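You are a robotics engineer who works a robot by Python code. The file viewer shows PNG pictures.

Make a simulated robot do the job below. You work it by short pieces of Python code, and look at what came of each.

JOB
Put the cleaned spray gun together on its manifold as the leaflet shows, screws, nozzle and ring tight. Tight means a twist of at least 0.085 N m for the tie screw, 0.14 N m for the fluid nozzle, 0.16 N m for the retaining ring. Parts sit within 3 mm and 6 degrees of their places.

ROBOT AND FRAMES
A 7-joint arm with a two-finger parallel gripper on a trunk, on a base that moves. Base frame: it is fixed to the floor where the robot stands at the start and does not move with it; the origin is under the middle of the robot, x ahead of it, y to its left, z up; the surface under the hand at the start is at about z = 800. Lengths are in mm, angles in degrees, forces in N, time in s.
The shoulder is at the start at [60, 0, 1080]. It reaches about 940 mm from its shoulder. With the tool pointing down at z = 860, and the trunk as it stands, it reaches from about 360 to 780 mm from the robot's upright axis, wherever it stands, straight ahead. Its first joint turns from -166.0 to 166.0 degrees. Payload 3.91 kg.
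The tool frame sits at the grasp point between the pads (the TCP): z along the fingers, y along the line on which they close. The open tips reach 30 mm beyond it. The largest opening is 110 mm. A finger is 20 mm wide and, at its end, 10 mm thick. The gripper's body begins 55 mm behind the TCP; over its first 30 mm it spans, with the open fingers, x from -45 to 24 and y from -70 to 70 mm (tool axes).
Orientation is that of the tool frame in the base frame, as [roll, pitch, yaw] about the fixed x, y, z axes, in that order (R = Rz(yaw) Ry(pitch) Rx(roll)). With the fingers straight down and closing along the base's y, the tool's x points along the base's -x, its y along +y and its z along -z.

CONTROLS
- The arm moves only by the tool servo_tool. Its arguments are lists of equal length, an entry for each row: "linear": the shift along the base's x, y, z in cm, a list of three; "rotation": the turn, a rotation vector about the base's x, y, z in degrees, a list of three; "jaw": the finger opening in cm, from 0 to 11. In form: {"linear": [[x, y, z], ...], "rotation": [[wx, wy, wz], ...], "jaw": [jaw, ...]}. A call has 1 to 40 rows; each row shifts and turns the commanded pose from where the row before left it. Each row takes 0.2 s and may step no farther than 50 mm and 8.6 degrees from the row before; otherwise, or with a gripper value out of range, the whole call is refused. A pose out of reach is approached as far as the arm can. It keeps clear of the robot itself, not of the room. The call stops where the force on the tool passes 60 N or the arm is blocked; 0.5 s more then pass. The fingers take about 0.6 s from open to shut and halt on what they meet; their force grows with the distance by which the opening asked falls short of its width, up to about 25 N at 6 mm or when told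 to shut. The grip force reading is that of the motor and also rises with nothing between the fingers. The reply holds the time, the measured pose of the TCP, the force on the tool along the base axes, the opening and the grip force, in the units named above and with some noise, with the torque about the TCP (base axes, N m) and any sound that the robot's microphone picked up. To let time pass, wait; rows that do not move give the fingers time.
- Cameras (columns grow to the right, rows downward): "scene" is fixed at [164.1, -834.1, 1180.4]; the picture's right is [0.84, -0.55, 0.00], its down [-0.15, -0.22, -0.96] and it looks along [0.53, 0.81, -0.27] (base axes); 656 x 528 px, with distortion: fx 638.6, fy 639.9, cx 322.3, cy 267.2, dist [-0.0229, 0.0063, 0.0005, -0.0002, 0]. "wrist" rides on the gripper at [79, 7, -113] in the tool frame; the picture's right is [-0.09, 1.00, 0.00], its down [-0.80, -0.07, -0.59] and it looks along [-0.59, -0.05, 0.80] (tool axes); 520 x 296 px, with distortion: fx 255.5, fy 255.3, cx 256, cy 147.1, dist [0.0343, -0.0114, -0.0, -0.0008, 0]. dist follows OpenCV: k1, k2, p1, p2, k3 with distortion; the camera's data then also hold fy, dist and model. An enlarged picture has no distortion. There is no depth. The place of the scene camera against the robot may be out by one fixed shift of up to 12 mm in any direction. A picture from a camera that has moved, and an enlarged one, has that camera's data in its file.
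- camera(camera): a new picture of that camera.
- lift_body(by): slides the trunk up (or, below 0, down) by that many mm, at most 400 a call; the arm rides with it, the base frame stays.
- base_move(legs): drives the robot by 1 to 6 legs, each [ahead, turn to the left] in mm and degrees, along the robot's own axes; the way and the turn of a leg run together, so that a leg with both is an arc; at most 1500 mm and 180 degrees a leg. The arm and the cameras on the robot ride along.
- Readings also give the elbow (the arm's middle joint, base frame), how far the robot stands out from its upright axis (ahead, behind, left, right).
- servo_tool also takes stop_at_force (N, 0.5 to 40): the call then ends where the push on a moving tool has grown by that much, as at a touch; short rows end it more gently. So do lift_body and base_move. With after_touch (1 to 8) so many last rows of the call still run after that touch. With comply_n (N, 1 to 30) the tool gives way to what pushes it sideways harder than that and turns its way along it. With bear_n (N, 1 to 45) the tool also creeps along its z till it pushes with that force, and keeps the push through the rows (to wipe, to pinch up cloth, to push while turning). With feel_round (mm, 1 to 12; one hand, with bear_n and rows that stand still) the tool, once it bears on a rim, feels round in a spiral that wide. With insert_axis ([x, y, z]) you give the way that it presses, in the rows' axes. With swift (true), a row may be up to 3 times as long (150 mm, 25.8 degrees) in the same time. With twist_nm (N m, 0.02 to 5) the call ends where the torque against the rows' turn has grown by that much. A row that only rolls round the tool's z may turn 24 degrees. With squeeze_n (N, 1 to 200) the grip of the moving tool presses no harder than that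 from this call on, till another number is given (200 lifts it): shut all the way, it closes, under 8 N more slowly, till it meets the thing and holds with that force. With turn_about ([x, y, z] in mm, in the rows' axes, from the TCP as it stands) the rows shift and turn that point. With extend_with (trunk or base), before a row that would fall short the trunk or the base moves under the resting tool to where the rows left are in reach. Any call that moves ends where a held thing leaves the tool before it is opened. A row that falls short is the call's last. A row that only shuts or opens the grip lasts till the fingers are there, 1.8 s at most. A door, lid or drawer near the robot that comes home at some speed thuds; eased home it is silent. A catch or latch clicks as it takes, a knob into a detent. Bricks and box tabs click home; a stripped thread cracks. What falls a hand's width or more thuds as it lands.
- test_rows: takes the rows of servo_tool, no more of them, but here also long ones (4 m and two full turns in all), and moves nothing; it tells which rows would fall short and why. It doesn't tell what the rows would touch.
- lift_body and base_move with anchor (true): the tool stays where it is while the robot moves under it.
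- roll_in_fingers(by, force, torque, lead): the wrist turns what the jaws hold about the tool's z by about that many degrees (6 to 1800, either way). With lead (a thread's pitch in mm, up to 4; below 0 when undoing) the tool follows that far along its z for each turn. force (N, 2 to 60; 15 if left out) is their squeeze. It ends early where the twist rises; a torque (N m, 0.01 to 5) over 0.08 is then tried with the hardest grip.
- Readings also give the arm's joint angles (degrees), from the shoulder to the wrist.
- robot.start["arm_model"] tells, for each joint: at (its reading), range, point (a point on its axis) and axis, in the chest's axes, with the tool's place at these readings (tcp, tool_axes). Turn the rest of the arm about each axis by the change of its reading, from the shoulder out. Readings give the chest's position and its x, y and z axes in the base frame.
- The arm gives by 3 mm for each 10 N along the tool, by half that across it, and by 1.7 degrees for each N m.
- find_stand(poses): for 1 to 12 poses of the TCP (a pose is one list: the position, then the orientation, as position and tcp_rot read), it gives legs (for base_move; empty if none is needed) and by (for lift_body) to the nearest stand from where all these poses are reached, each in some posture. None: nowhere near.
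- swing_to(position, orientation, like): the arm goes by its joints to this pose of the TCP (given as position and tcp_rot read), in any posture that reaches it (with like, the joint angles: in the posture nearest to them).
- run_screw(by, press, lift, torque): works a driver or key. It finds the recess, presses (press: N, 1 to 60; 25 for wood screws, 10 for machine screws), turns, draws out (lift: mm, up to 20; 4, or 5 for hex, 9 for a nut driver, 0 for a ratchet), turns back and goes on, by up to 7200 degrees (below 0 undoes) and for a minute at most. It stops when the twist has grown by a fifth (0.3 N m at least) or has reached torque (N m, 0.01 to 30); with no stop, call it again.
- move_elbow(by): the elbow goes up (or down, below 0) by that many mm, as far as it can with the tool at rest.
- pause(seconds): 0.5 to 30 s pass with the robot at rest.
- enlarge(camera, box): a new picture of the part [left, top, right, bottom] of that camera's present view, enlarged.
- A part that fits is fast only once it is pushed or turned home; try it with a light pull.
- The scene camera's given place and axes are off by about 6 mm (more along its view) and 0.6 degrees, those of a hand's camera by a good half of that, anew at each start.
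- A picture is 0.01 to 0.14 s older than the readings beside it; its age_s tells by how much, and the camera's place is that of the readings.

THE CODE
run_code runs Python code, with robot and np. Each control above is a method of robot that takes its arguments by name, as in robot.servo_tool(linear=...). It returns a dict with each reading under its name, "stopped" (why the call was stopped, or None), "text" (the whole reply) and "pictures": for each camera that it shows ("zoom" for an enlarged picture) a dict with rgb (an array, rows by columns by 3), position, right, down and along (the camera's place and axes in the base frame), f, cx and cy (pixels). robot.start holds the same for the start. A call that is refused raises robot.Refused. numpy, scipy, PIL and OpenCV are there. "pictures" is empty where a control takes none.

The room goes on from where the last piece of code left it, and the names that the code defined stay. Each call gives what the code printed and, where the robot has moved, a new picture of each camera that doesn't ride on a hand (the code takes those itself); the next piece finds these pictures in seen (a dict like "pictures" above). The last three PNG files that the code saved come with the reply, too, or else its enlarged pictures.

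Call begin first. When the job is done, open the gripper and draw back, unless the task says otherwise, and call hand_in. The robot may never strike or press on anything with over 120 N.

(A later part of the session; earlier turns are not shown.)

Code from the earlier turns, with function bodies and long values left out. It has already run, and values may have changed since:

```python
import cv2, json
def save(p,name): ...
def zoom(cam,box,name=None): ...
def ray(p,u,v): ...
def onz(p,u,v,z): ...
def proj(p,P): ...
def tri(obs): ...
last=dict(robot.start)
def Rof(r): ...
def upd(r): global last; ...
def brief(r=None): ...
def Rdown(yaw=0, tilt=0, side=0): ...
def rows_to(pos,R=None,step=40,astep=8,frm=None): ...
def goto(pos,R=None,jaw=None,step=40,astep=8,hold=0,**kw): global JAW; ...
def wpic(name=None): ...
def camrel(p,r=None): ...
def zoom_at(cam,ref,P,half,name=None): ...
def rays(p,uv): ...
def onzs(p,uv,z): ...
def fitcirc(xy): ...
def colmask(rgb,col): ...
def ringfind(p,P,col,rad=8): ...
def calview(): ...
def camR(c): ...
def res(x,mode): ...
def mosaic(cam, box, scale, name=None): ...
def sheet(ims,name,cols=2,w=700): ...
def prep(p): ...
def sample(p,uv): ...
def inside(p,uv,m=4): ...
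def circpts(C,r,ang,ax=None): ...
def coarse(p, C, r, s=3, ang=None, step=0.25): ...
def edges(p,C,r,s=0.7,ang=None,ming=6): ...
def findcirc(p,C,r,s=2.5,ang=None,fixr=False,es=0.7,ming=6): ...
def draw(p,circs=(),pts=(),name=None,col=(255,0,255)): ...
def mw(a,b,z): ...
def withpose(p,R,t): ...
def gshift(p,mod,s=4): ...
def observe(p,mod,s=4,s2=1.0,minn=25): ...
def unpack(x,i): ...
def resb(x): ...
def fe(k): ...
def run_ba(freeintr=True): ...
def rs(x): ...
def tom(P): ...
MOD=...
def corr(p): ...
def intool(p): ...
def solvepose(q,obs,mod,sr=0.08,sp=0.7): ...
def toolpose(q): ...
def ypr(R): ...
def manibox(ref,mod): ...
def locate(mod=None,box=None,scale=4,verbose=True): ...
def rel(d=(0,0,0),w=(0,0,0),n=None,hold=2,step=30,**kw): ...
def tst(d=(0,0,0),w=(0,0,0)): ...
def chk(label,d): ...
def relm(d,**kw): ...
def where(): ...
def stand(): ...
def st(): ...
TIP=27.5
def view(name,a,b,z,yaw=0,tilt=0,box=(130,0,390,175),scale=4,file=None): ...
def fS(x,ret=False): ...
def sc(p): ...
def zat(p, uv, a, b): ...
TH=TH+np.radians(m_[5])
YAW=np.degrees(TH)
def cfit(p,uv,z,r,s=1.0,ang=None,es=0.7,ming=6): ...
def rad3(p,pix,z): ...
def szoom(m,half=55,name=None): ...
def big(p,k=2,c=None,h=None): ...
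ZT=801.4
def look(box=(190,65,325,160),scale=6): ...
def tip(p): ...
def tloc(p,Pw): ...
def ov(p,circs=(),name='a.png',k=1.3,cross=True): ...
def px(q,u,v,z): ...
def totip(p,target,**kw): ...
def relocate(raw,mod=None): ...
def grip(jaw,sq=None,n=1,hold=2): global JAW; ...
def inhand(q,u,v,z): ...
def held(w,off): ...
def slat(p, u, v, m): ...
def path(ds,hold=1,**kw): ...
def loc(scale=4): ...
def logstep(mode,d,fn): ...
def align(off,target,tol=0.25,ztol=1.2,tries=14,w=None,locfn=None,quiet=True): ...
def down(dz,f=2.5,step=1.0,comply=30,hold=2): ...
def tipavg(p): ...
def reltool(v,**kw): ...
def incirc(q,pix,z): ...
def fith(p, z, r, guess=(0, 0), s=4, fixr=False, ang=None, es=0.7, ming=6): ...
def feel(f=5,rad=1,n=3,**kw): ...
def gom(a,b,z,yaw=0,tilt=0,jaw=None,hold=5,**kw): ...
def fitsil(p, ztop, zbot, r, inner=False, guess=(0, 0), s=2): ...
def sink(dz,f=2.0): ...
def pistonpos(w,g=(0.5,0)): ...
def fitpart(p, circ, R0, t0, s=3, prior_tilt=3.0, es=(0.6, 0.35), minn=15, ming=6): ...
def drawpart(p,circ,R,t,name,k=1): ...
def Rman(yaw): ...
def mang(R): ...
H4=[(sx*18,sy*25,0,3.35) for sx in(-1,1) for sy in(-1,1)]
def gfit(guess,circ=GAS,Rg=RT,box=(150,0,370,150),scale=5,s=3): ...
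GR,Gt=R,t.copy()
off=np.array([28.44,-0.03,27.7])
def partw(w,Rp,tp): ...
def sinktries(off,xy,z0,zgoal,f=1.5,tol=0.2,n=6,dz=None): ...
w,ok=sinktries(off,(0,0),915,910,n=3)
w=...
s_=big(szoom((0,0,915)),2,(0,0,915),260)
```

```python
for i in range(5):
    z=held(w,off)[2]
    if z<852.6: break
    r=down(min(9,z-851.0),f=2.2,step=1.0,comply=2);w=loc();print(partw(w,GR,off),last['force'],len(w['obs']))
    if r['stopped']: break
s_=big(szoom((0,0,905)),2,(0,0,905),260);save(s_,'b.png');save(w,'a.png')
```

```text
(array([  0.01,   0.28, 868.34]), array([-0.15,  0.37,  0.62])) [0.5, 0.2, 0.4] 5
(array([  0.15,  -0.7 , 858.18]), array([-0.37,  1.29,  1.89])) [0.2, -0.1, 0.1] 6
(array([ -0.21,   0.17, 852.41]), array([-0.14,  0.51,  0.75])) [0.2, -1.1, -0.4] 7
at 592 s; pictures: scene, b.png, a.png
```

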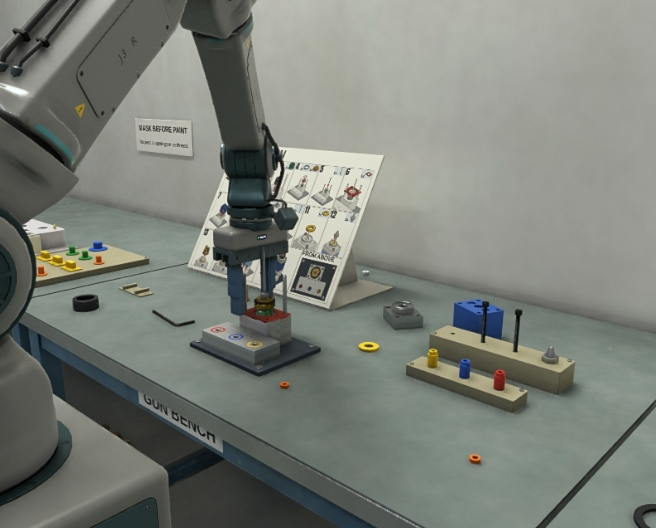

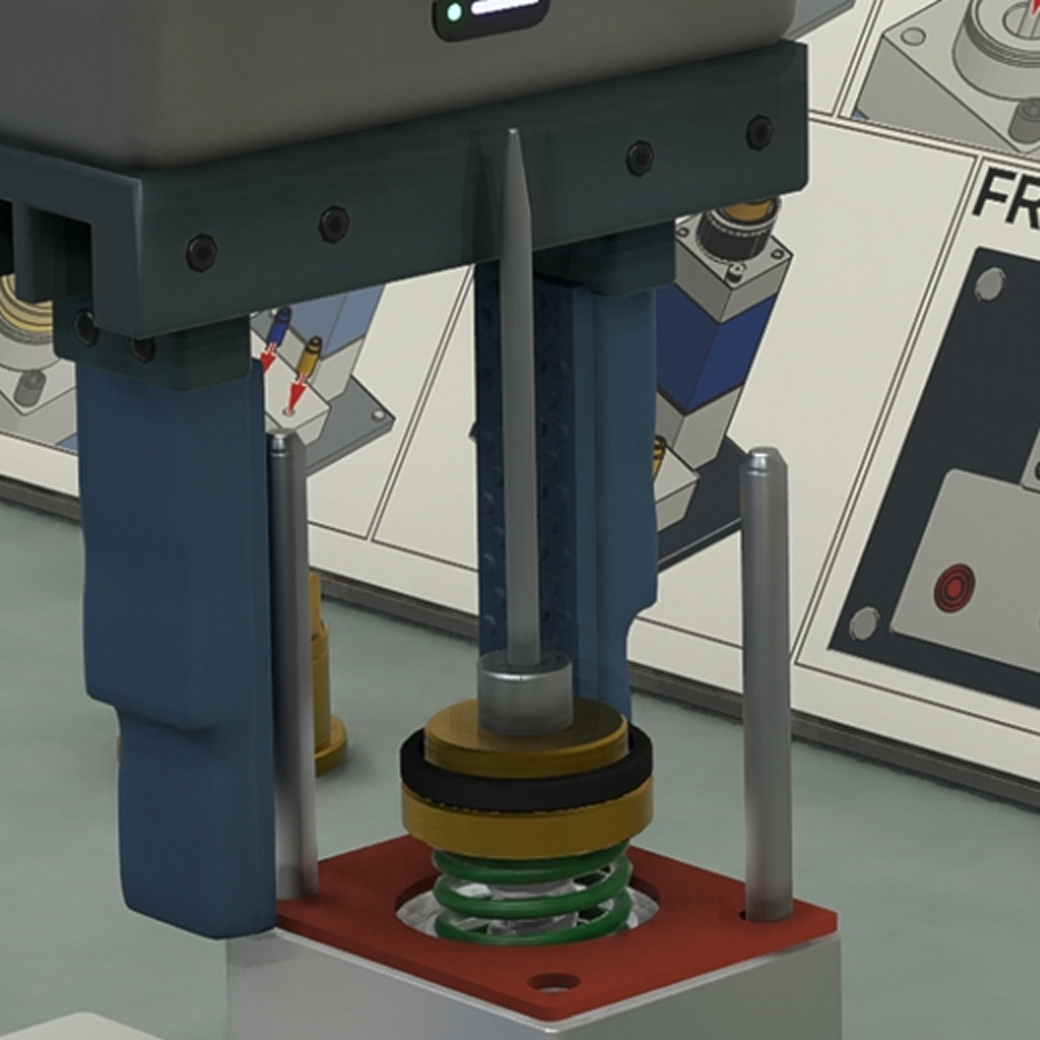

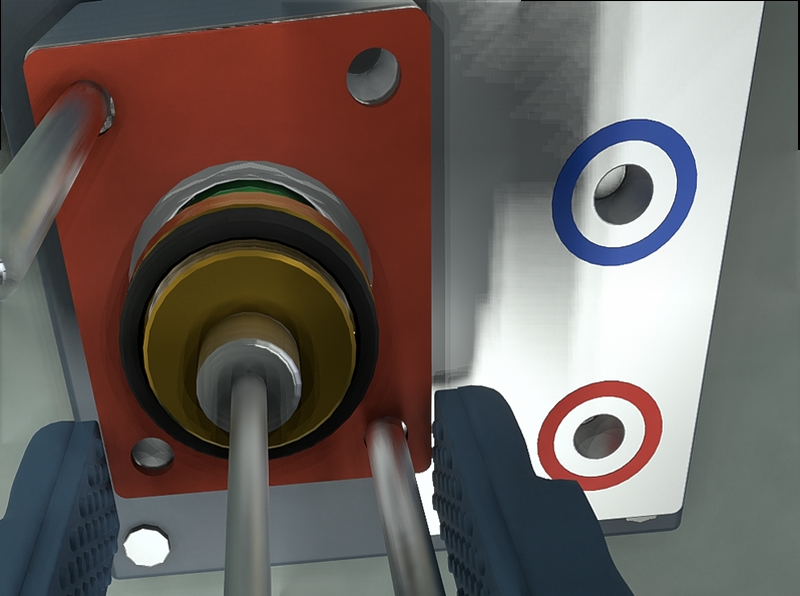

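```python
grip(6.0,hold=3);relm((0,5,0),hold=2,stop_at_force=3);relm((0,0,40),step=8,stop_at_force=4);relm((0,0,110),hold=4)
gom(-35,-20,1020,0,jaw=11)
LBOX=(100,0,400,170);LMOD={k:v for k,v in MOD.items() if k[0]!='h'}
w=loc(5);print(list(w['obs']),tip(w));save(w,'a.png')
R,t,ob,rms=fitpart(w,[H4[0],H4[3]],Rman(0),mw(0,0,853.5),s=1,prior_tilt=0.1);print(tom(t),mang(R),ob,rms)
for z in (805.4,805.9,806.4):
    o=findcirc(w,mw(99.2,-123.8,z),7.1,2);print(tom(o['C']),o['r'],o['n'],o['sd'])
s_=big(szoom((0,0,870)),3,(0,0,870),170);save(s_,'b.png')
```

```text
['yo', 'bo', 'ro', 'yi', 'bi', 'ri', 'rv1', 'rv3', 'rv4'] [-33.46 -21.58 993.2 ]
[ -0.33   0.32 853.96] [-0.14  0.01 -0.03] {0: 60, 1: 60} 0.04581710657286886
[  99.45 -123.92  805.4 ] 7.188901010373848 60 0.055448710349244035
[  99.13 -123.75  805.9 ] 7.172601280905161 60 0.054874861384581294
[  98.8  -123.59  806.4 ] 7.163078996346571 60 0.05527585992649056
at 602 s; pictures: scene, a.png, b.png
```

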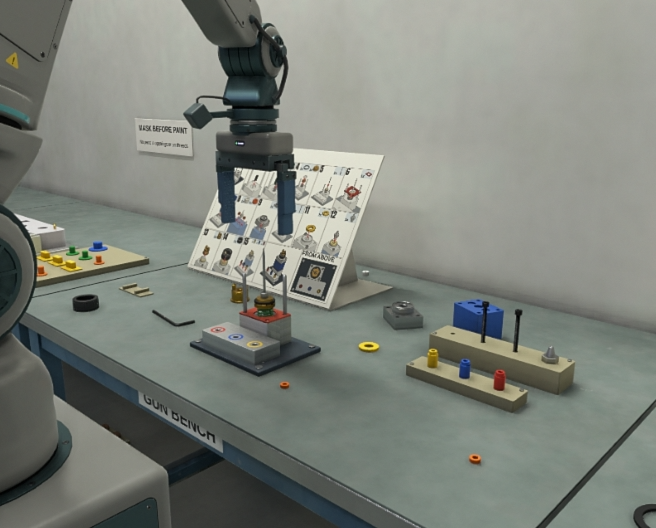

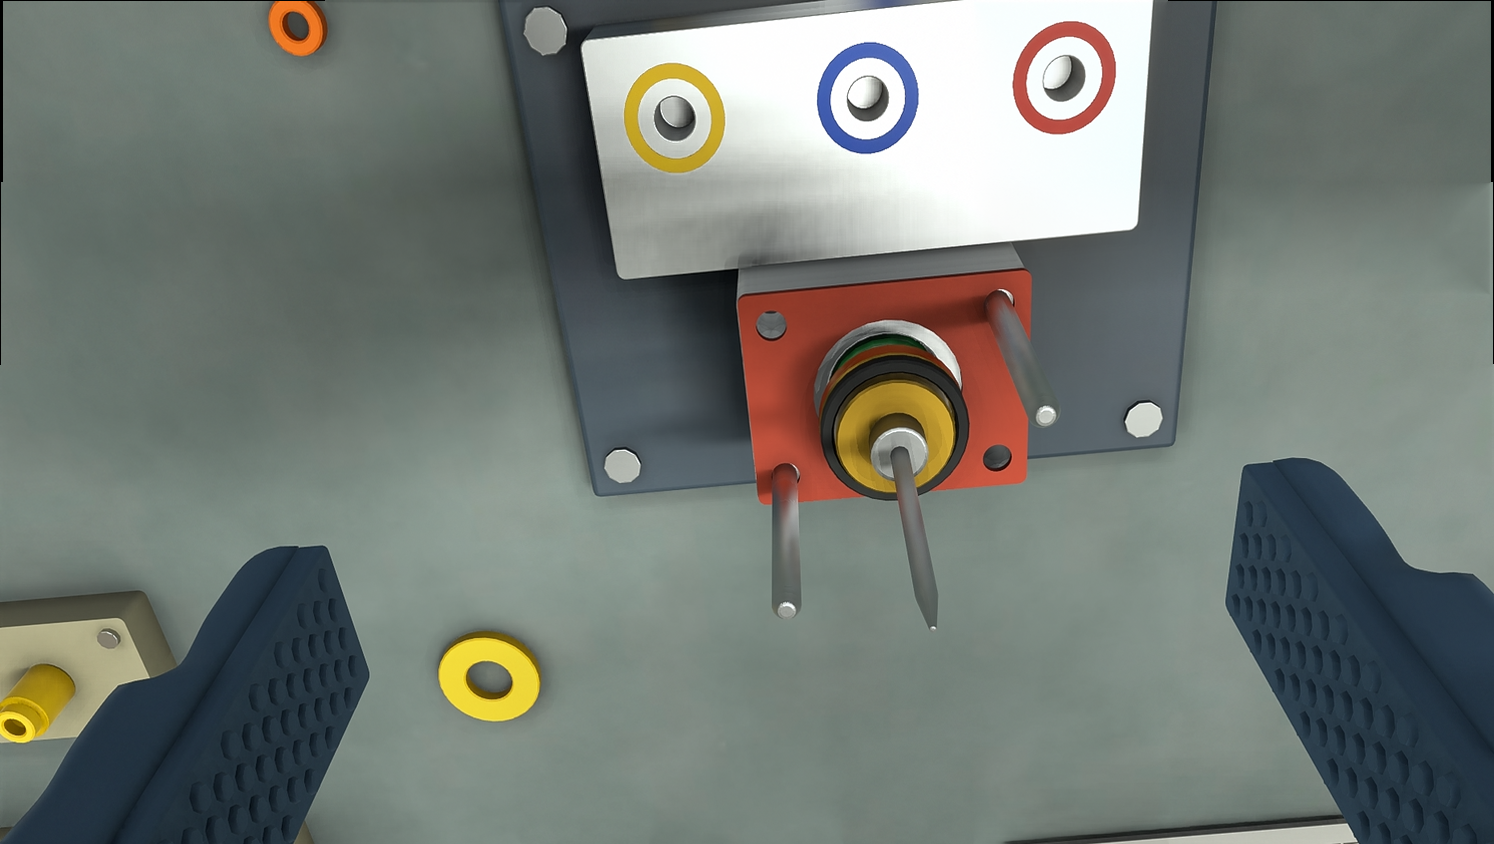

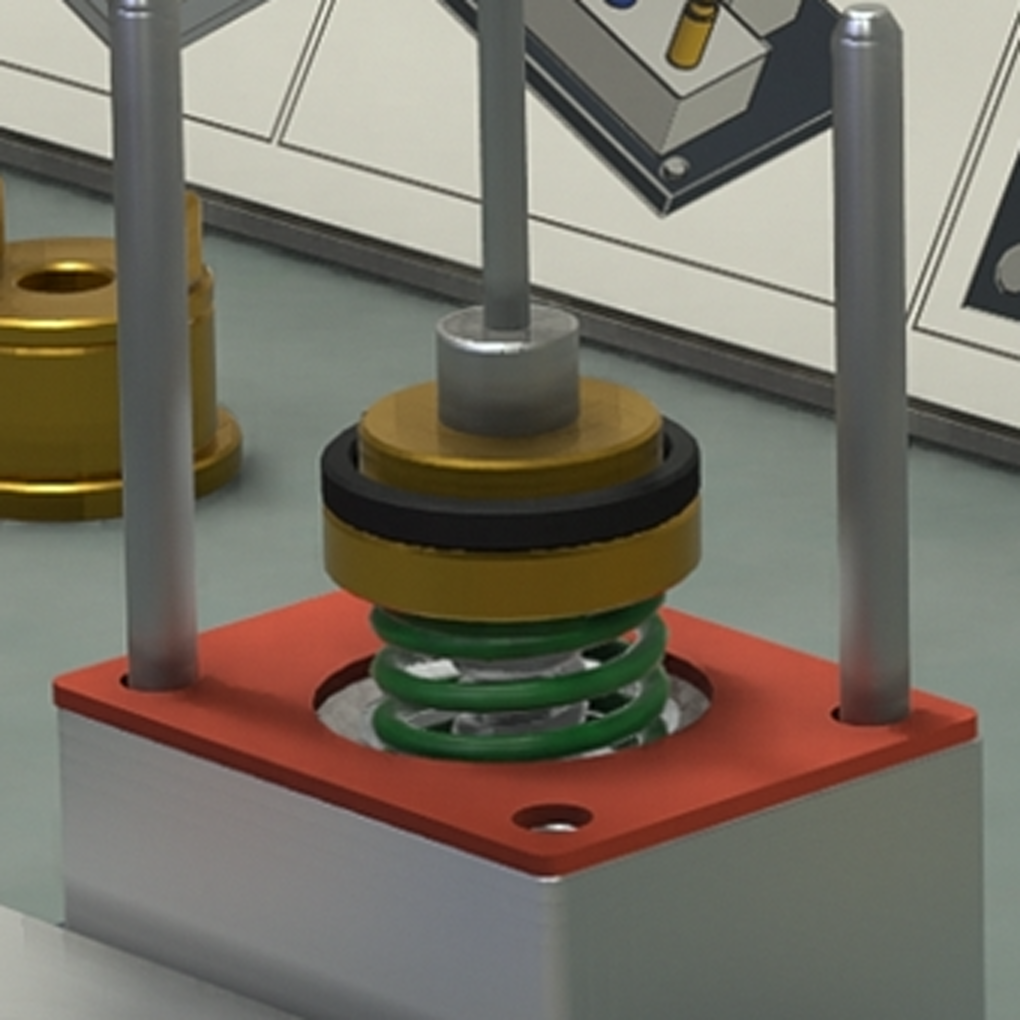

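```python
gom(0,-100,1080);a,b,h=stand();r=upd(robot.base_move(legs=[[-440-a,-h]]));print(stand(),r['stopped'])
BODY=H4+[(0,-18,0,6.56),(0,18,0,6.56),(0,0,0,7.57)]
def gotip(a,b,z,yaw=0,tilt=0,**kw):
    v=Rdown(YAW+yaw,tilt).apply([0,0,TIP]);m=tom(mw(a,b,z)-v);return gom(*m,yaw,tilt,**kw)
gotip(258.9,-215.5,1000,-23.3,-12,jaw=8.4);gotip(258.9,-215.5,875,-23.3,-12);st();print(last['joint angles'],last['trunk travel left (down, up)'])
p=look((150,20,370,190),5);R,t,ob,rms=fitpart(p,BODY,Rman(-23.3),mw(258.9,-215.5,851.4));print(tom(t),mang(R),ob,rms,tip(p),ypr(toolpose(p)[1])-[YAW,0,0],tloc(p,t))
drawpart(p,BODY,R,t,'a.png')
```

```text
(np.float64(-443.46345510777263), np.float64(-171.1913361790924), np.float64(-0.241459045998349)) None
t 609.2 m [ 263.83 -214.75  899.8 ] ypr [-23.24 -12.1    0.1 ] F [-0.2, 0.0, -0.1] [-0.01, 0.2, -0.34] T [0.0, -0.02, 0.04] w 84.1 g 0.1 
[4.8, 61.3, -0.1, 50.9, 4.1, 79.3, 17.0] [-493.0, 117.0]
[ 258.82 -216.95  851.91] [-23.34  -0.1   -0.06] {0: 60, 1: 60, 2: 60, 3: 60, 4: 60, 5: 60, 6: 60} 0.019915053751176835 [ 257.36 -213.96  872.89] [-23.31 -12.1    0.14] [-6.86 -2.22 47.47]
at 609 s; pictures: scene, a.png
```

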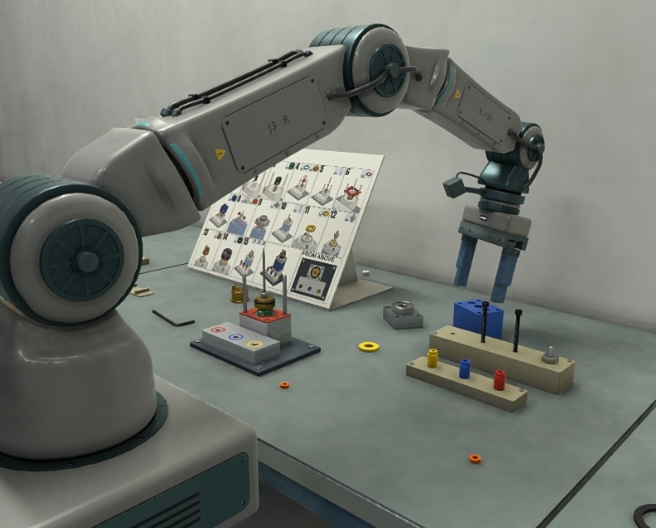

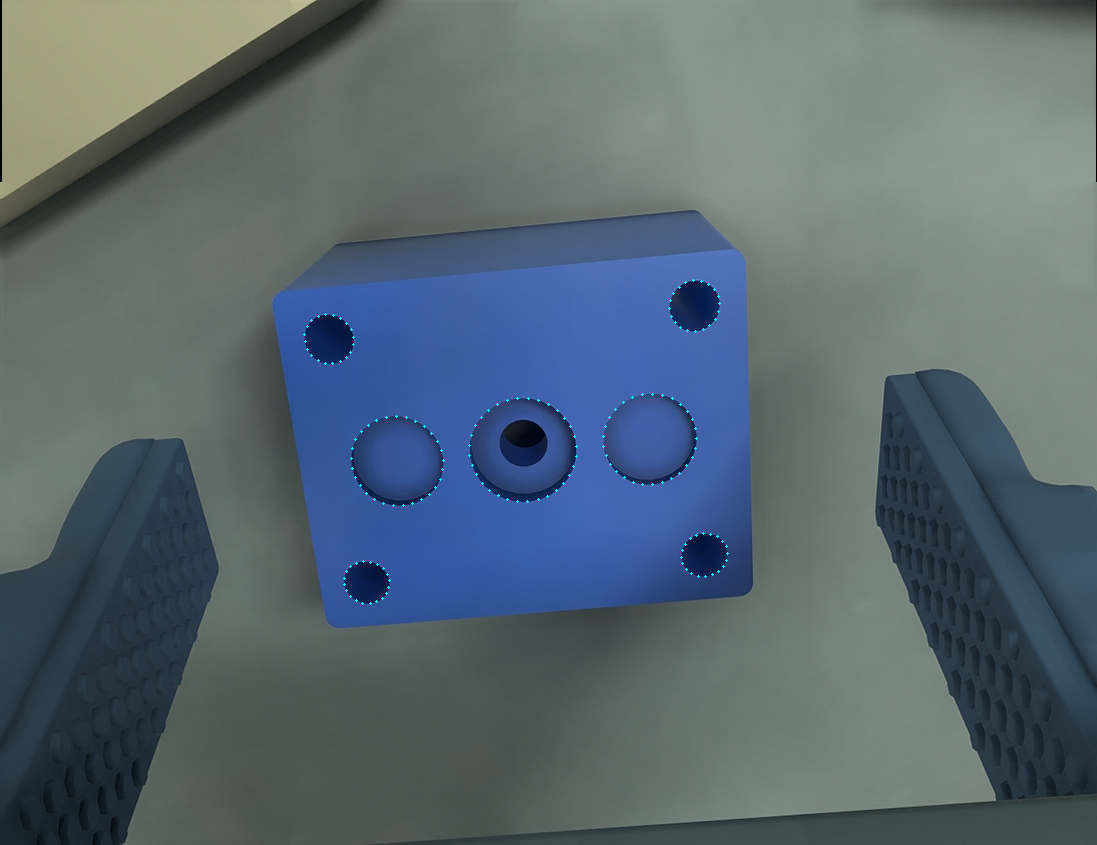

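```python
def partfit(circ,R,t,box=(150,20,370,190),scale=5,s=3):
    p=look(box,scale);R,t,ob,rms=fitpart(p,circ,R,t,s=s);return p,R,t,ob,rms
tgt=t+R.apply([-1.7,0,4]);totip(p,tom(tgt),hold=4,step=10)
p,R,t,ob,rms=partfit(BODY,R,t);d=tom(t+R.apply([-1.7,0,-16]))-tip(p);print(d,rms)
relm(d,step=4,hold=3,stop_at_force=4);p,R,t,ob,rms=partfit(BODY,R,t);d=tom(t+R.apply([-1.7,0,-16]))-tip(p);print(d,rms)
if np.hypot(*d[:2])>1.5: relm(d*0.6,hold=3)
grip(0,25,hold=6);st()
relm((0,0,15),step=3,hold=4);st()
P_,R_=toolpose(p);BR=R_.inv()*R;p,BR,Bt=gfit(tloc(p,t),BODY,BR,box=(150,20,370,190));drawpart(p,BODY,BR,Bt,'a.png')
```

```text
[ -0.3    0.61 -21.2 ] 0.0199195847890238
[ 0.79 -0.07  0.02] 0.020942366763144663
t 614.3 m [ 262.68 -216.11  863.1 ] ypr [-23.24 -12.1    0.1 ] F [-0.2, 0.9, 1.3] [-0.11, 0.08, 0.42] T [-0.11, -0.03, -0.02] w 63.9 g 24.2 
t 616.2 m [ 261.72 -217.94  877.2 ] ypr [-23.24 -12.1    0.1 ] F [0.0, 0.0, -3.5] [0.12, 0.0, -3.06] T [0.05, -0.04, 0.0] w 63.9 g 24.7 
in tool [ 1.02  0.13 11.36] [-0.01  0.02 -0.01] {0: 60, 1: 60, 2: 60, 3: 60, 4: 60, 5: 60, 6: 60} rms 0.02
at 616 s; pictures: scene, a.png
```

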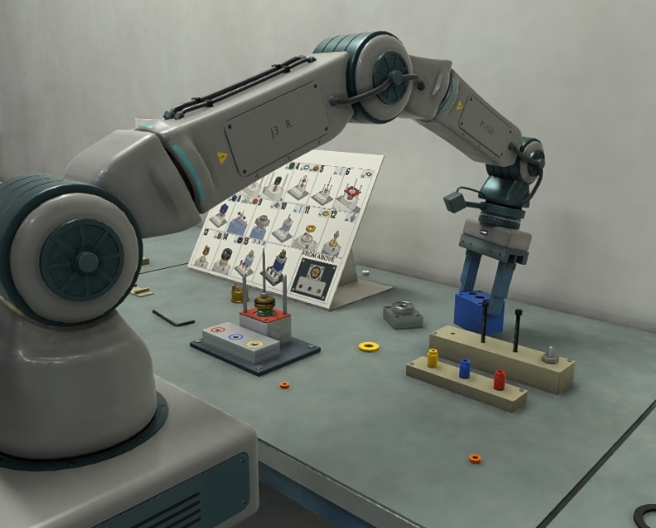

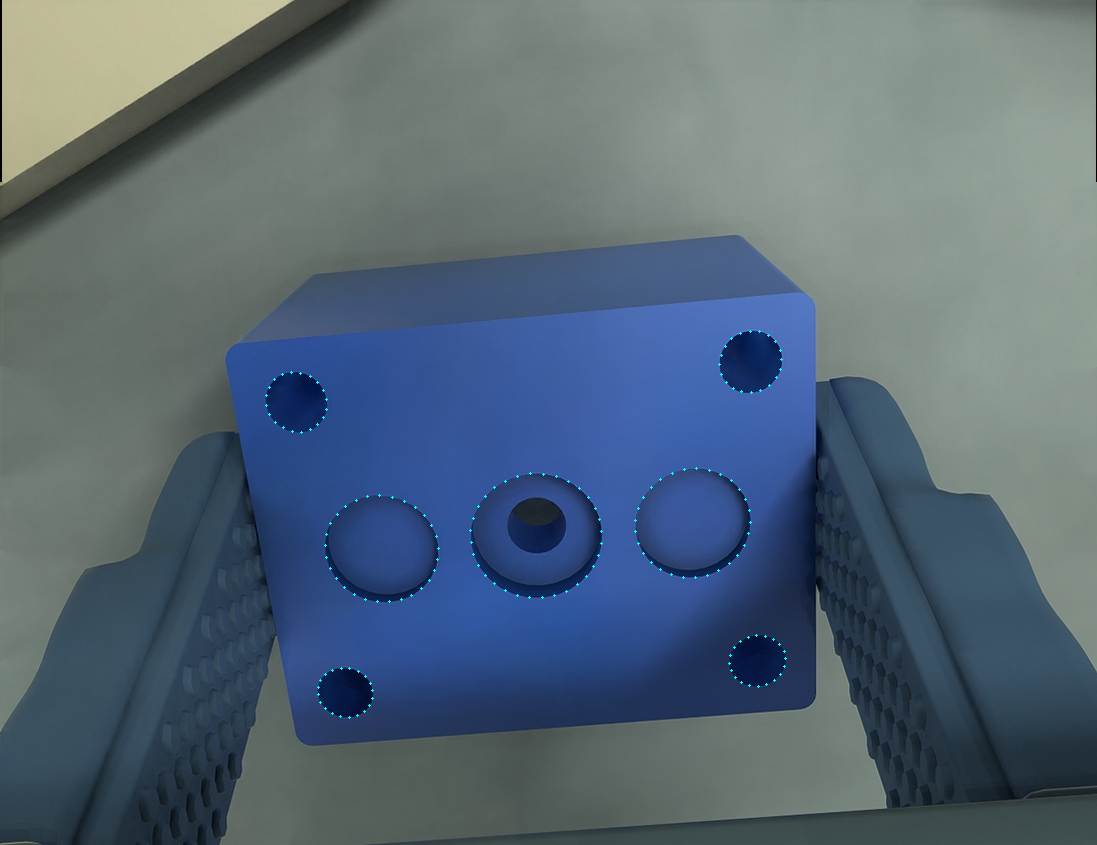

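```python
relm((0,0,60),step=15);upd(robot.lift_body(by=35));gotip(258,-215,1030,-23.3,-12,step=25);gotip(-1.7,0,1030,0,-12,step=25);st()
LBOX=(150,0,370,130);LMOD={k:v for k,v in MOD.items() if k[0]!='h'}
off=Bt+BR.apply([0,0,-50])
def square(Rp,off,yaw=0,tol=0.2,tries=10,w=None,locfn=None):
    locfn=locfn or loc
    for i in range(tries+1):
        if w is None: w=locfn()
        P,R=toolpose(w);dR=(Rman(yaw)*(R*Rp).inv()).as_rotvec(degrees=True)
        if np.abs(dR).max()<tol or i==tries: break
        g=1 if np.abs(dR).max()>0.8 else 0.7
        rel((0,0,0),dR*g,hold=3,turn_about=[float(x) for x in R.apply(off)]);w=None
    print('squared after',i,partw(w,Rp,off));return w
w=loc();print(list(w['obs']),partw(w,BR,off))
w=square(BR,off,w=w);save(w,'a.png')
```

```text
t 624.5 m [   2.85    0.71 1054.6 ] ypr [ -0.04 -11.4   -0.1 ] F [-0.3, -0.6, -2.0] [-0.29, 0.13, -3.22] T [0.01, -0.02, 0.01] w 63.9 g 24.9 
['yo', 'bo', 'ro', 'yi', 'bi', 'ri', 'rv1', 'rv2'] (array([ -0.38,   0.5 , 993.89]), array([ 0.02, -0.71, -0.33]))
squared after 5 (array([ -1.56,   1.58, 995.12]), array([-0.01, -0.01,  0.05]))
at 629 s; pictures: scene, a.png
```

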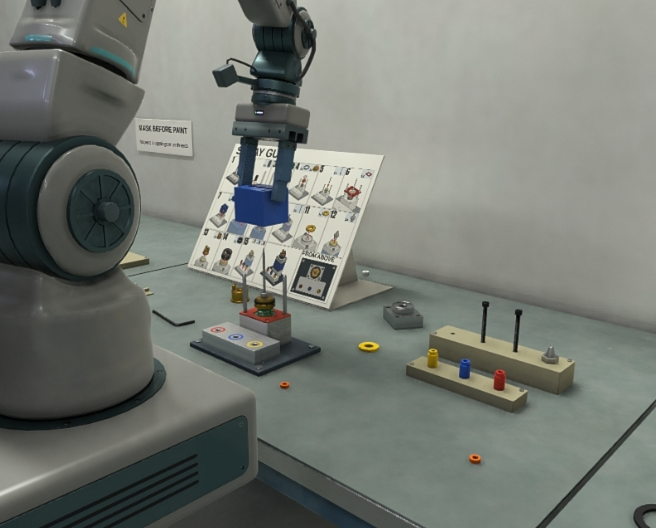

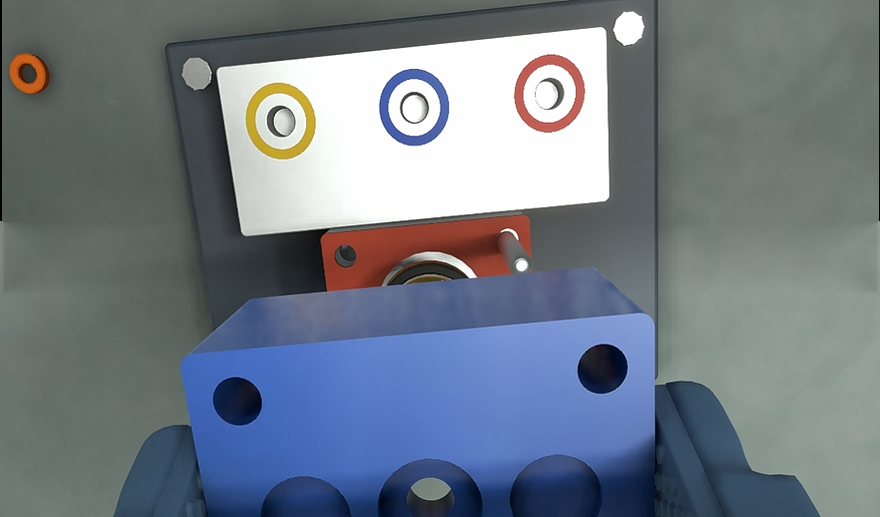

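```python
LBOX=(150,0,370,74)
relm(np.array([0,0,963])-held(w,off),hold=4,step=12);w=align(off,(0,0,961),tol=0.6,ztol=2)
sink(20,2.5);w=loc();print(partw(w,BR,off))
w=align(off,(0,0,935),tol=0.5,ztol=3,w=w)
sink(held(w,off)[2]-919,2.5);w=loc();print(partw(w,BR,off),list(w['obs']));st()
s_=big(szoom((0,0,930)),2,(0,0,930),230)
P,R=toolpose(w);Rp=R*BR;tp=P+R.apply(Bt);im=s_['rgb'].copy()
for sx,sy in[(-1,1),(-1,-1),(1,-1)]:
    for z in np.linspace(-50,0,11):
        for x in proj(s_,tp+Rp.apply([[sx*24.3,sy*31.3,z]])): cv2.circle(im,(int(round(x[0])),int(round(x[1]))),1,(0,255,255),-1)
save(im,'b.png')
```

```text
aligned after 3 err [0.21 0.03 0.12] feat 8
(array([  0.37,  -0.22, 941.13]), array([-0.  , -0.05, -0.01]))
aligned after 3 err [-0.16  0.04 -0.77] feat 7
(array([ -0.08,   0.3 , 919.37]), array([ 0.01, -0.07, -0.06])) ['yo', 'bo', 'ro', 'yi', 'bi', 'ri', 'rv1']
t 639.8 m [  4.28  -0.15 980.  ] ypr [  0.06 -12.2    0.2 ] F [-1.1, -0.4, -3.4]  T [0.01, -0.04, 0.01] w 63.9 g 24.8
at 640 s; pictures: scene, b.png
```

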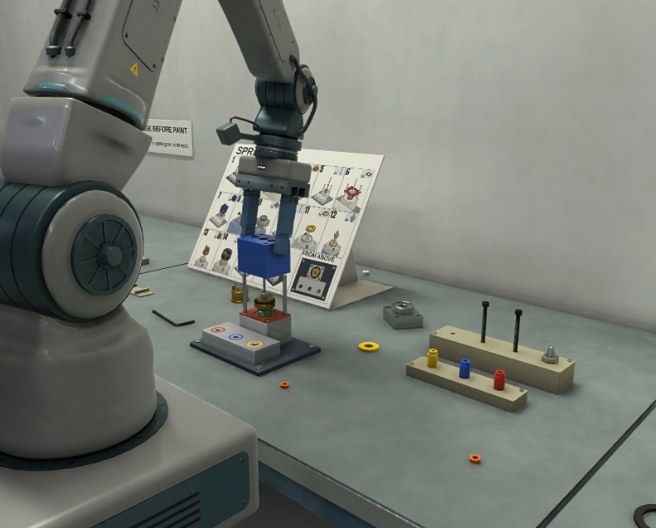

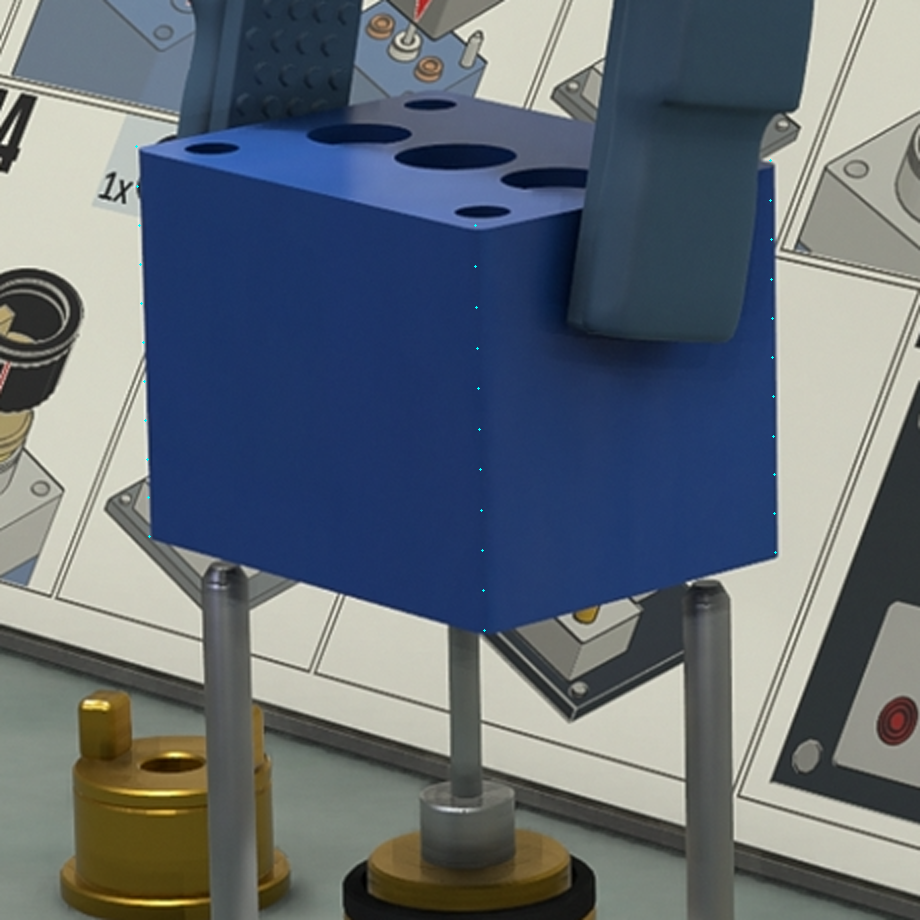

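```python
w,ok=sinktries(off,(0,0),916.5,908,f=3,tol=0.22,n=4);print(ok);st()
s_=big(szoom((0,0,915)),2,(0,0,915),230);save(s_,'b.png')
```

```text
aligned after 25 err [-0.59  0.09  0.4 ] feat 7
 try 0 [  0.33  -0.35 906.99] [-0.7, -1.1, -2.5]
True
t 664.0 m [  3.48   0.76 969.2 ] ypr [  0.06 -12.3    0.3 ] F [-0.7, -1.1, -2.5]  T [-0.01, 0.06, -0.05] w 63.9 g 25.0
at 664 s; pictures: scene, b.png
```

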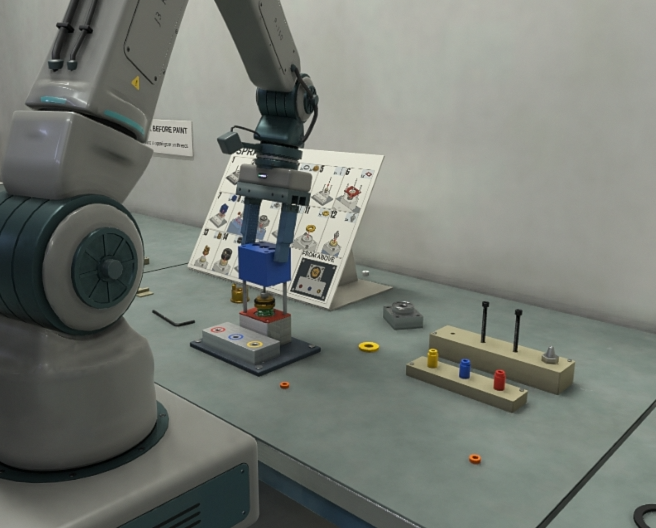

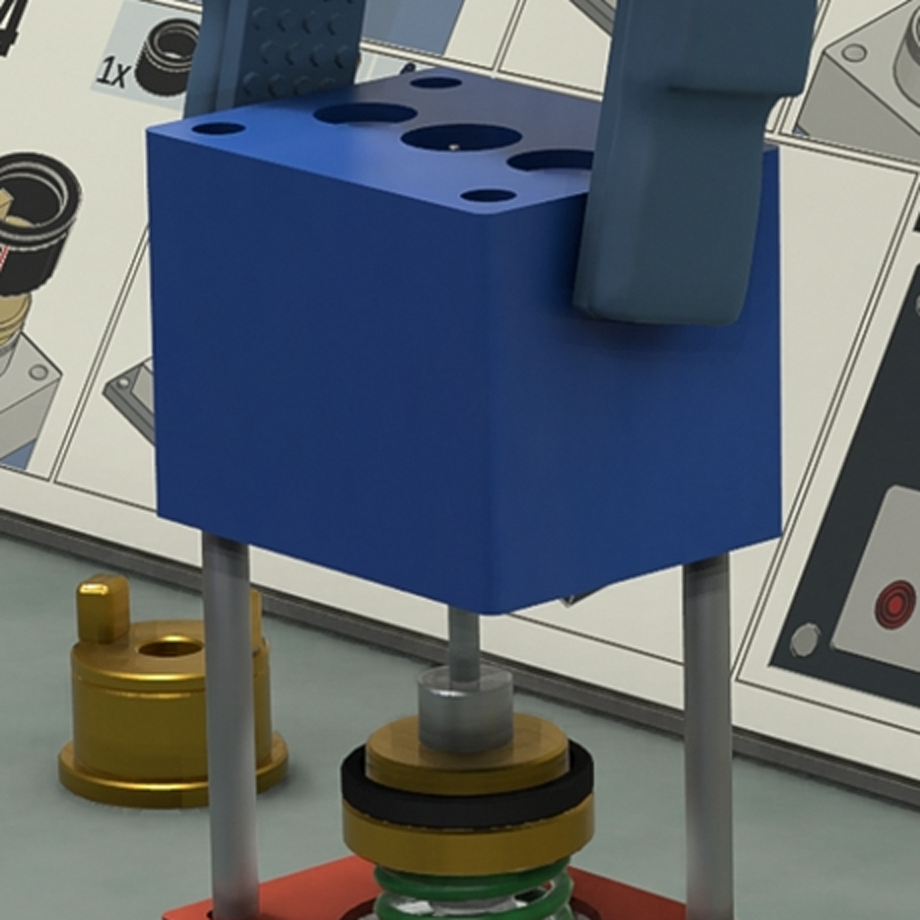

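```python
LMOD={k:v for k,v in MOD.items() if k[0] in 'ybr' and k[1] in 'oi'}
for goal in (893,879,868,858,851.5):
    r=down(held(w,off)[2]-goal,f=3,step=1.5 if goal>870 else 1.0,comply=2);w=loc();print(partw(w,BR,off),last['force'],len(w['obs']))
    if r['stopped']: break
s_=big(szoom((0,0,900)),2,(0,0,900),250);save(s_,'b.png')
```

```text
STOPPED stopped in row 10: the force on the tool changed by as much as was asked; the commanded po
(array([  0.38,  -0.3 , 895.91]), array([-0.02,  0.04, -0.  ])) [-0.2, -0.9, -3.5] 6
at 666 s; pictures: scene, b.png
```

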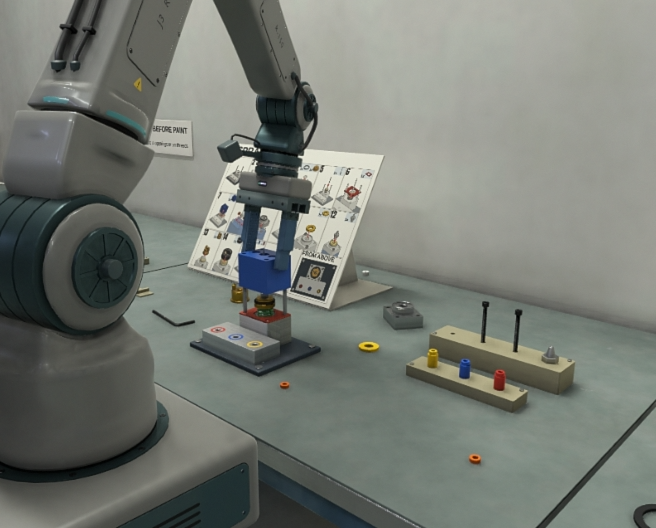

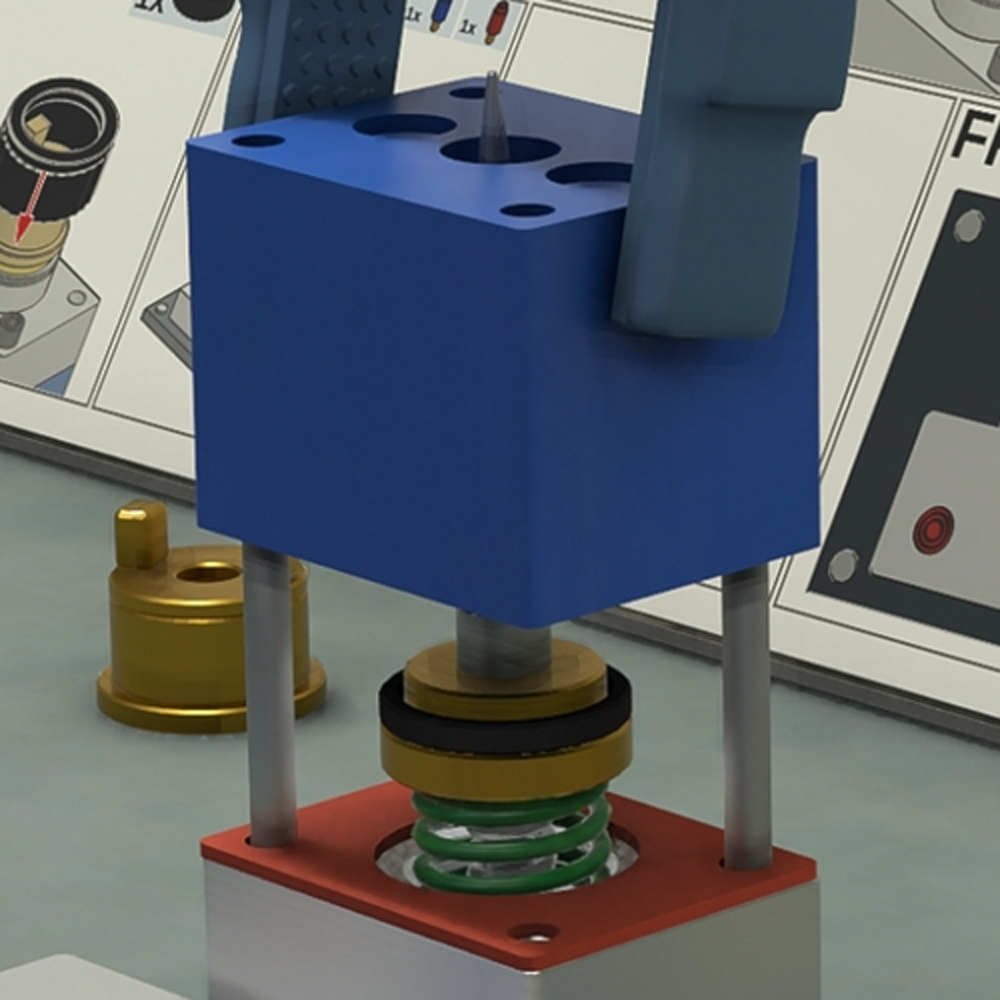

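```python
def slide(goals,off,Rp=None,xy=(0,0),f=3.5,maxstops=6,comply=2):
    global w
    stops=0
    for goal in goals:
        while True:
            m=held(w,off);dz=m[2]-goal
            if dz<1.0: break
            n=int(np.ceil(dz/1.0));e=(np.array(xy)-m[:2])*0.9
            r=path([(e[0],e[1],-dz/n)]+[(0,0,-dz/n)]*(n-1),hold=2,stop_at_force=f,comply_n=comply);w=loc()
            print(partw(w,Rp,off) if Rp is not None else held(w,off),last['force'],len(w['obs']))
            if not r['stopped']: break
            stops+=1
            if stops>=maxstops or m[2]-held(w,off)[2]<0.7: return False
    return True
print(slide((886,878,868,858,851.5),off,BR,xy=(-0.1,0.1)))
s_=big(szoom((0,0,900)),2,(0,0,900),250);save(s_,'b.png')
```

```text
(array([ -0.37,  -0.05, 886.35]), array([ 0.  , -0.13,  0.03])) [1.0, 0.1, -2.9] 6
(array([  0.25,   0.33, 878.29]), array([-0.02, -0.11,  0.  ])) [0.4, 0.2, -2.7] 6
(array([ -0.4 ,   0.11, 868.17]), array([-0.01, -0.03, -0.01])) [0.3, -0.4, -2.7] 6
(array([  0.29,  -0.26, 857.88]), array([-0.02, -0.1 ,  0.02])) [-1.6, -0.6, -3.0] 6
STOPPED stopped in row 7: the force on the tool changed by as much as was asked; the commanded pos
(array([ -0.04,  -0.01, 853.65]), array([ 0.  ,  0.02, -0.03])) [0.3, -0.1, -2.6] 6
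STOPPED stopped in row 4: the force on the tool changed by as much as was asked; the commanded pos
(array([  0.01,  -0.02, 853.61]), array([ 0.  ,  0.01, -0.03])) [0.1, -0.4, -2.5] 6
False
at 680 s; pictures: scene, b.png
```

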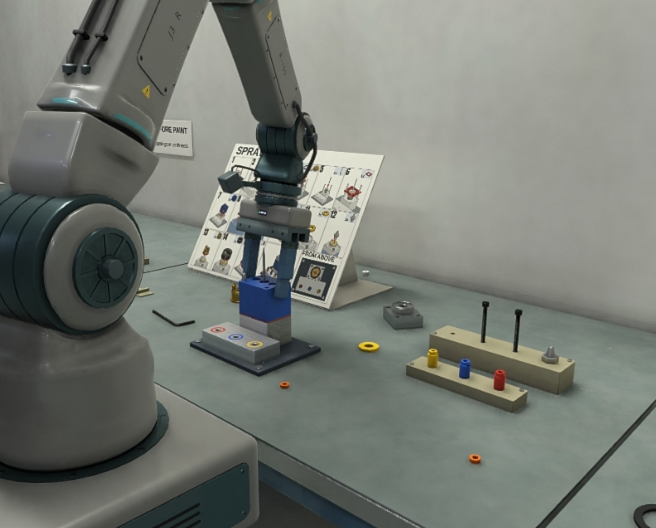

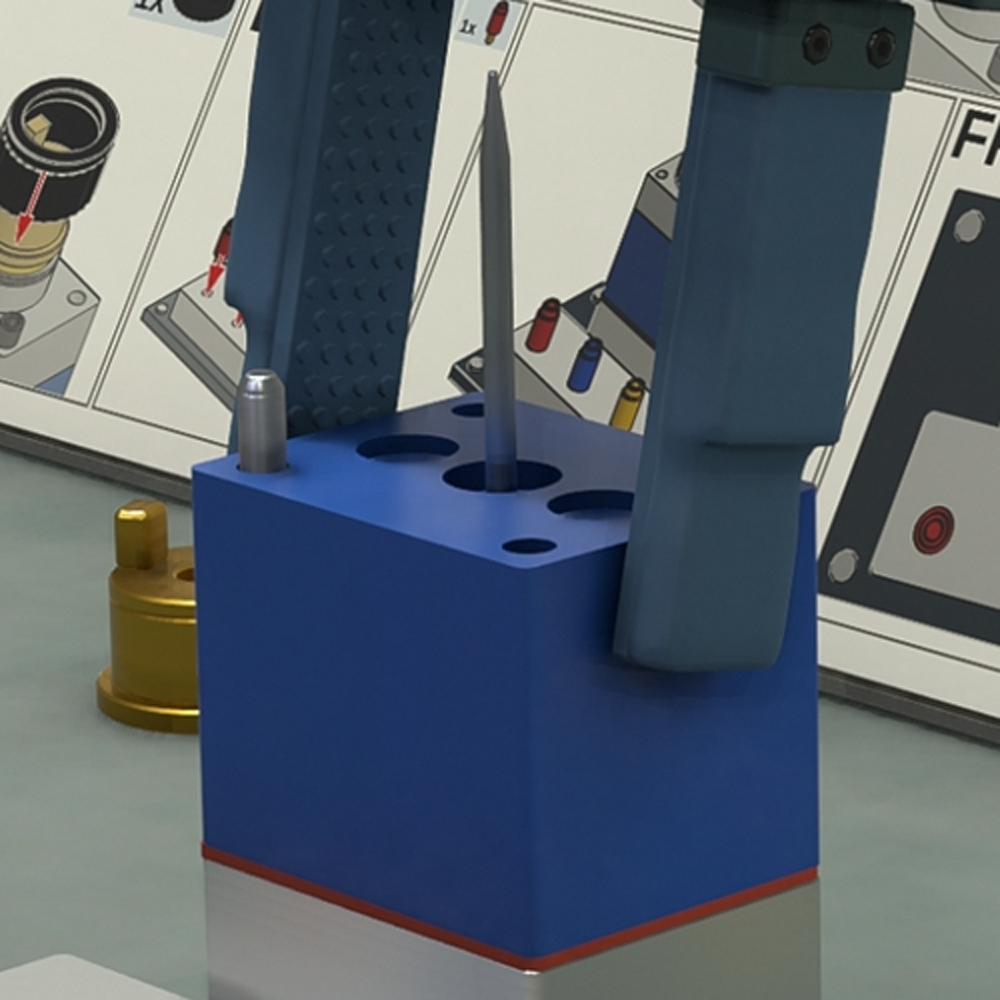

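```python
grip(7.6,hold=3);relm((0,0,30),step=8);relm((0,0,80),hold=3);upd(robot.lift_body(by=60))
gom(-30,0,1030,0,0,jaw=11)
LBOX=(150,0,370,170);LMOD={k:v for k,v in MOD.items() if k[0]!='h'}
w=loc(6);print(list(w['obs']),tip(w))
R,t,ob,rms=fitpart(w,[BODY[i] for i in(0,3,4,5,6)],Rman(0),mw(0,0,903.5),s=1,prior_tilt=0.1);print(tom(t),mang(R),ob,rms)
BODYW=(R,t)
FA=np.radians(np.linspace(-60,60,30))+TH
for b,r in((-18,6.56),(0,7.57)):
    for dpt in(2,3,4,5):
        o=findcirc(w,mw(0,b,903.5-dpt),r,0,ang=FA,fixr=True,es=0.5)
        if o: print(b,dpt,tom(o['C']),o['n'],round(o['sd'],2))
wq=big(w,1.6,(0,0,915),280);save(wq,'a.png')
```

```text
['yo', 'bo', 'ro', 'yi', 'bi', 'ri', 'rv1', 'rv3', 'rv4'] [ -29.37    0.68 1004.69]
[ -0.11   0.16 903.97] [ 0.04 -0.01 -0.01] {0: 60, 1: 60, 2: 60, 3: 60, 4: 55} 0.02528425508507793
-18 2 [ -0.07 -17.85 901.5 ] 27 0.03
-18 3 [  0.4  -17.96 900.5 ] 29 0.03
-18 4 [  0.45 -18.45 899.5 ] 22 0.06
-18 5 [  0.44 -17.91 898.5 ] 11 0.07
0 2 [ -0.13  -0.73 901.5 ] 10 0.08
0 3 [ -0.34   0.15 900.5 ] 22 0.05
0 4 [  0.14   0.11 899.5 ] 22 0.05
0 5 [  0.22  -0.52 898.5 ] 18 0.08
at 687 s; pictures: scene, a.png
```

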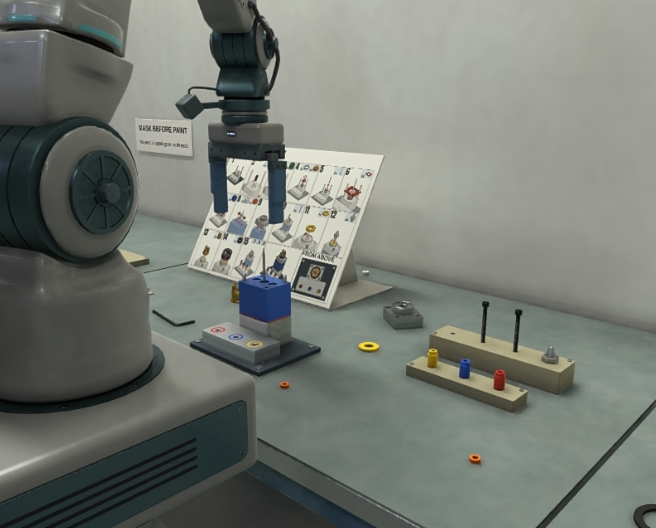

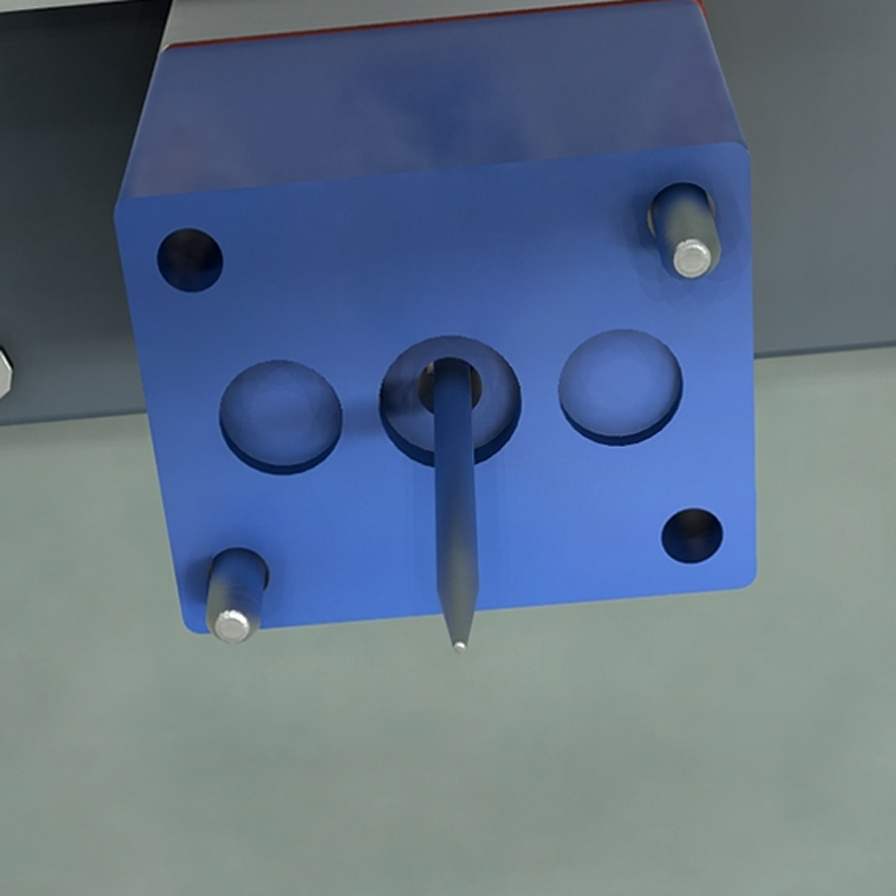

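```python
ZB=903.95
BM={'bA':(-18.1,-24.85,ZB,3.35),'bB':(17.87,25.17,ZB,3.35),'bR':(-0.1,-17.84,ZB,6.56),'bL':(-0.12,18.16,ZB,6.56),'bC':(-0.11,0.16,ZB,7.57)}
def pickflat(a,b,h,rfit,jaw,yaw=0,sq=8,rout=None,lift=0.0,name='a.png'):
    # a part of height h on the bench; rfit: a sharp circle on its top
    gom(a,b,900,yaw,jaw=jaw);gom(a,b,ZT+h+TIP+12,yaw,step=15)
    p=look();zt=tipavg(p)[2];f=fith(p,TIP+zt-ZT-h,rfit,s=6);print(zt,f)
    reltool([f[0],f[1],zt-ZT-h-3],hold=4,step=6);p=look();zt=tipavg(p)[2];f=fith(p,TIP+zt-ZT-h,rfit,s=4);print(zt,f)
    reltool([f[0]*.7,f[1]*.7,zt-ZT-3.5],hold=3,step=3,stop_at_force=3)
    sink(7,2.5);upd(robot.pause(seconds=0.5));p=look();f=fith(p,TIP-h,rfit,s=4);print(tipavg(p),f);st()
    ov(p,[],name);return p,f
gom(-78,-125,1030,jaw=2.6)
p,f=pickflat(-78,-125,5,3.05,2.6);print(last['joint angles'])
m=tip(p);s_=big(szoom(m),3,m,120);save(s_,'b.png')
```

```text
818.5658906365231 [ 3.35 -5.31 39.67  2.98 60.    0.02]
810.7811342234663 [ 0.98  1.24 31.88  2.99 60.    0.02]
STOPPED the force on the tool changed by as much as was asked; the commanded pose is now
[ -80.09 -126.26  802.6 ] [ 1.05  0.52 22.5   2.95 58.    0.02]
t 696.3 m [ -79.18 -125.93  829.9 ] ypr [ 0.16 -0.1   0.2 ] F [0.2, 1.1, 1.0] [0.09, -0.21, 0.86] T [-0.02, 0.02, 0.02] w 26.1 g 0.0 
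[-8.8, 35.4, -0.4, 141.5, 6.0, 3.2, 2.2]
at 696 s; pictures: scene, a.png, b.png
```

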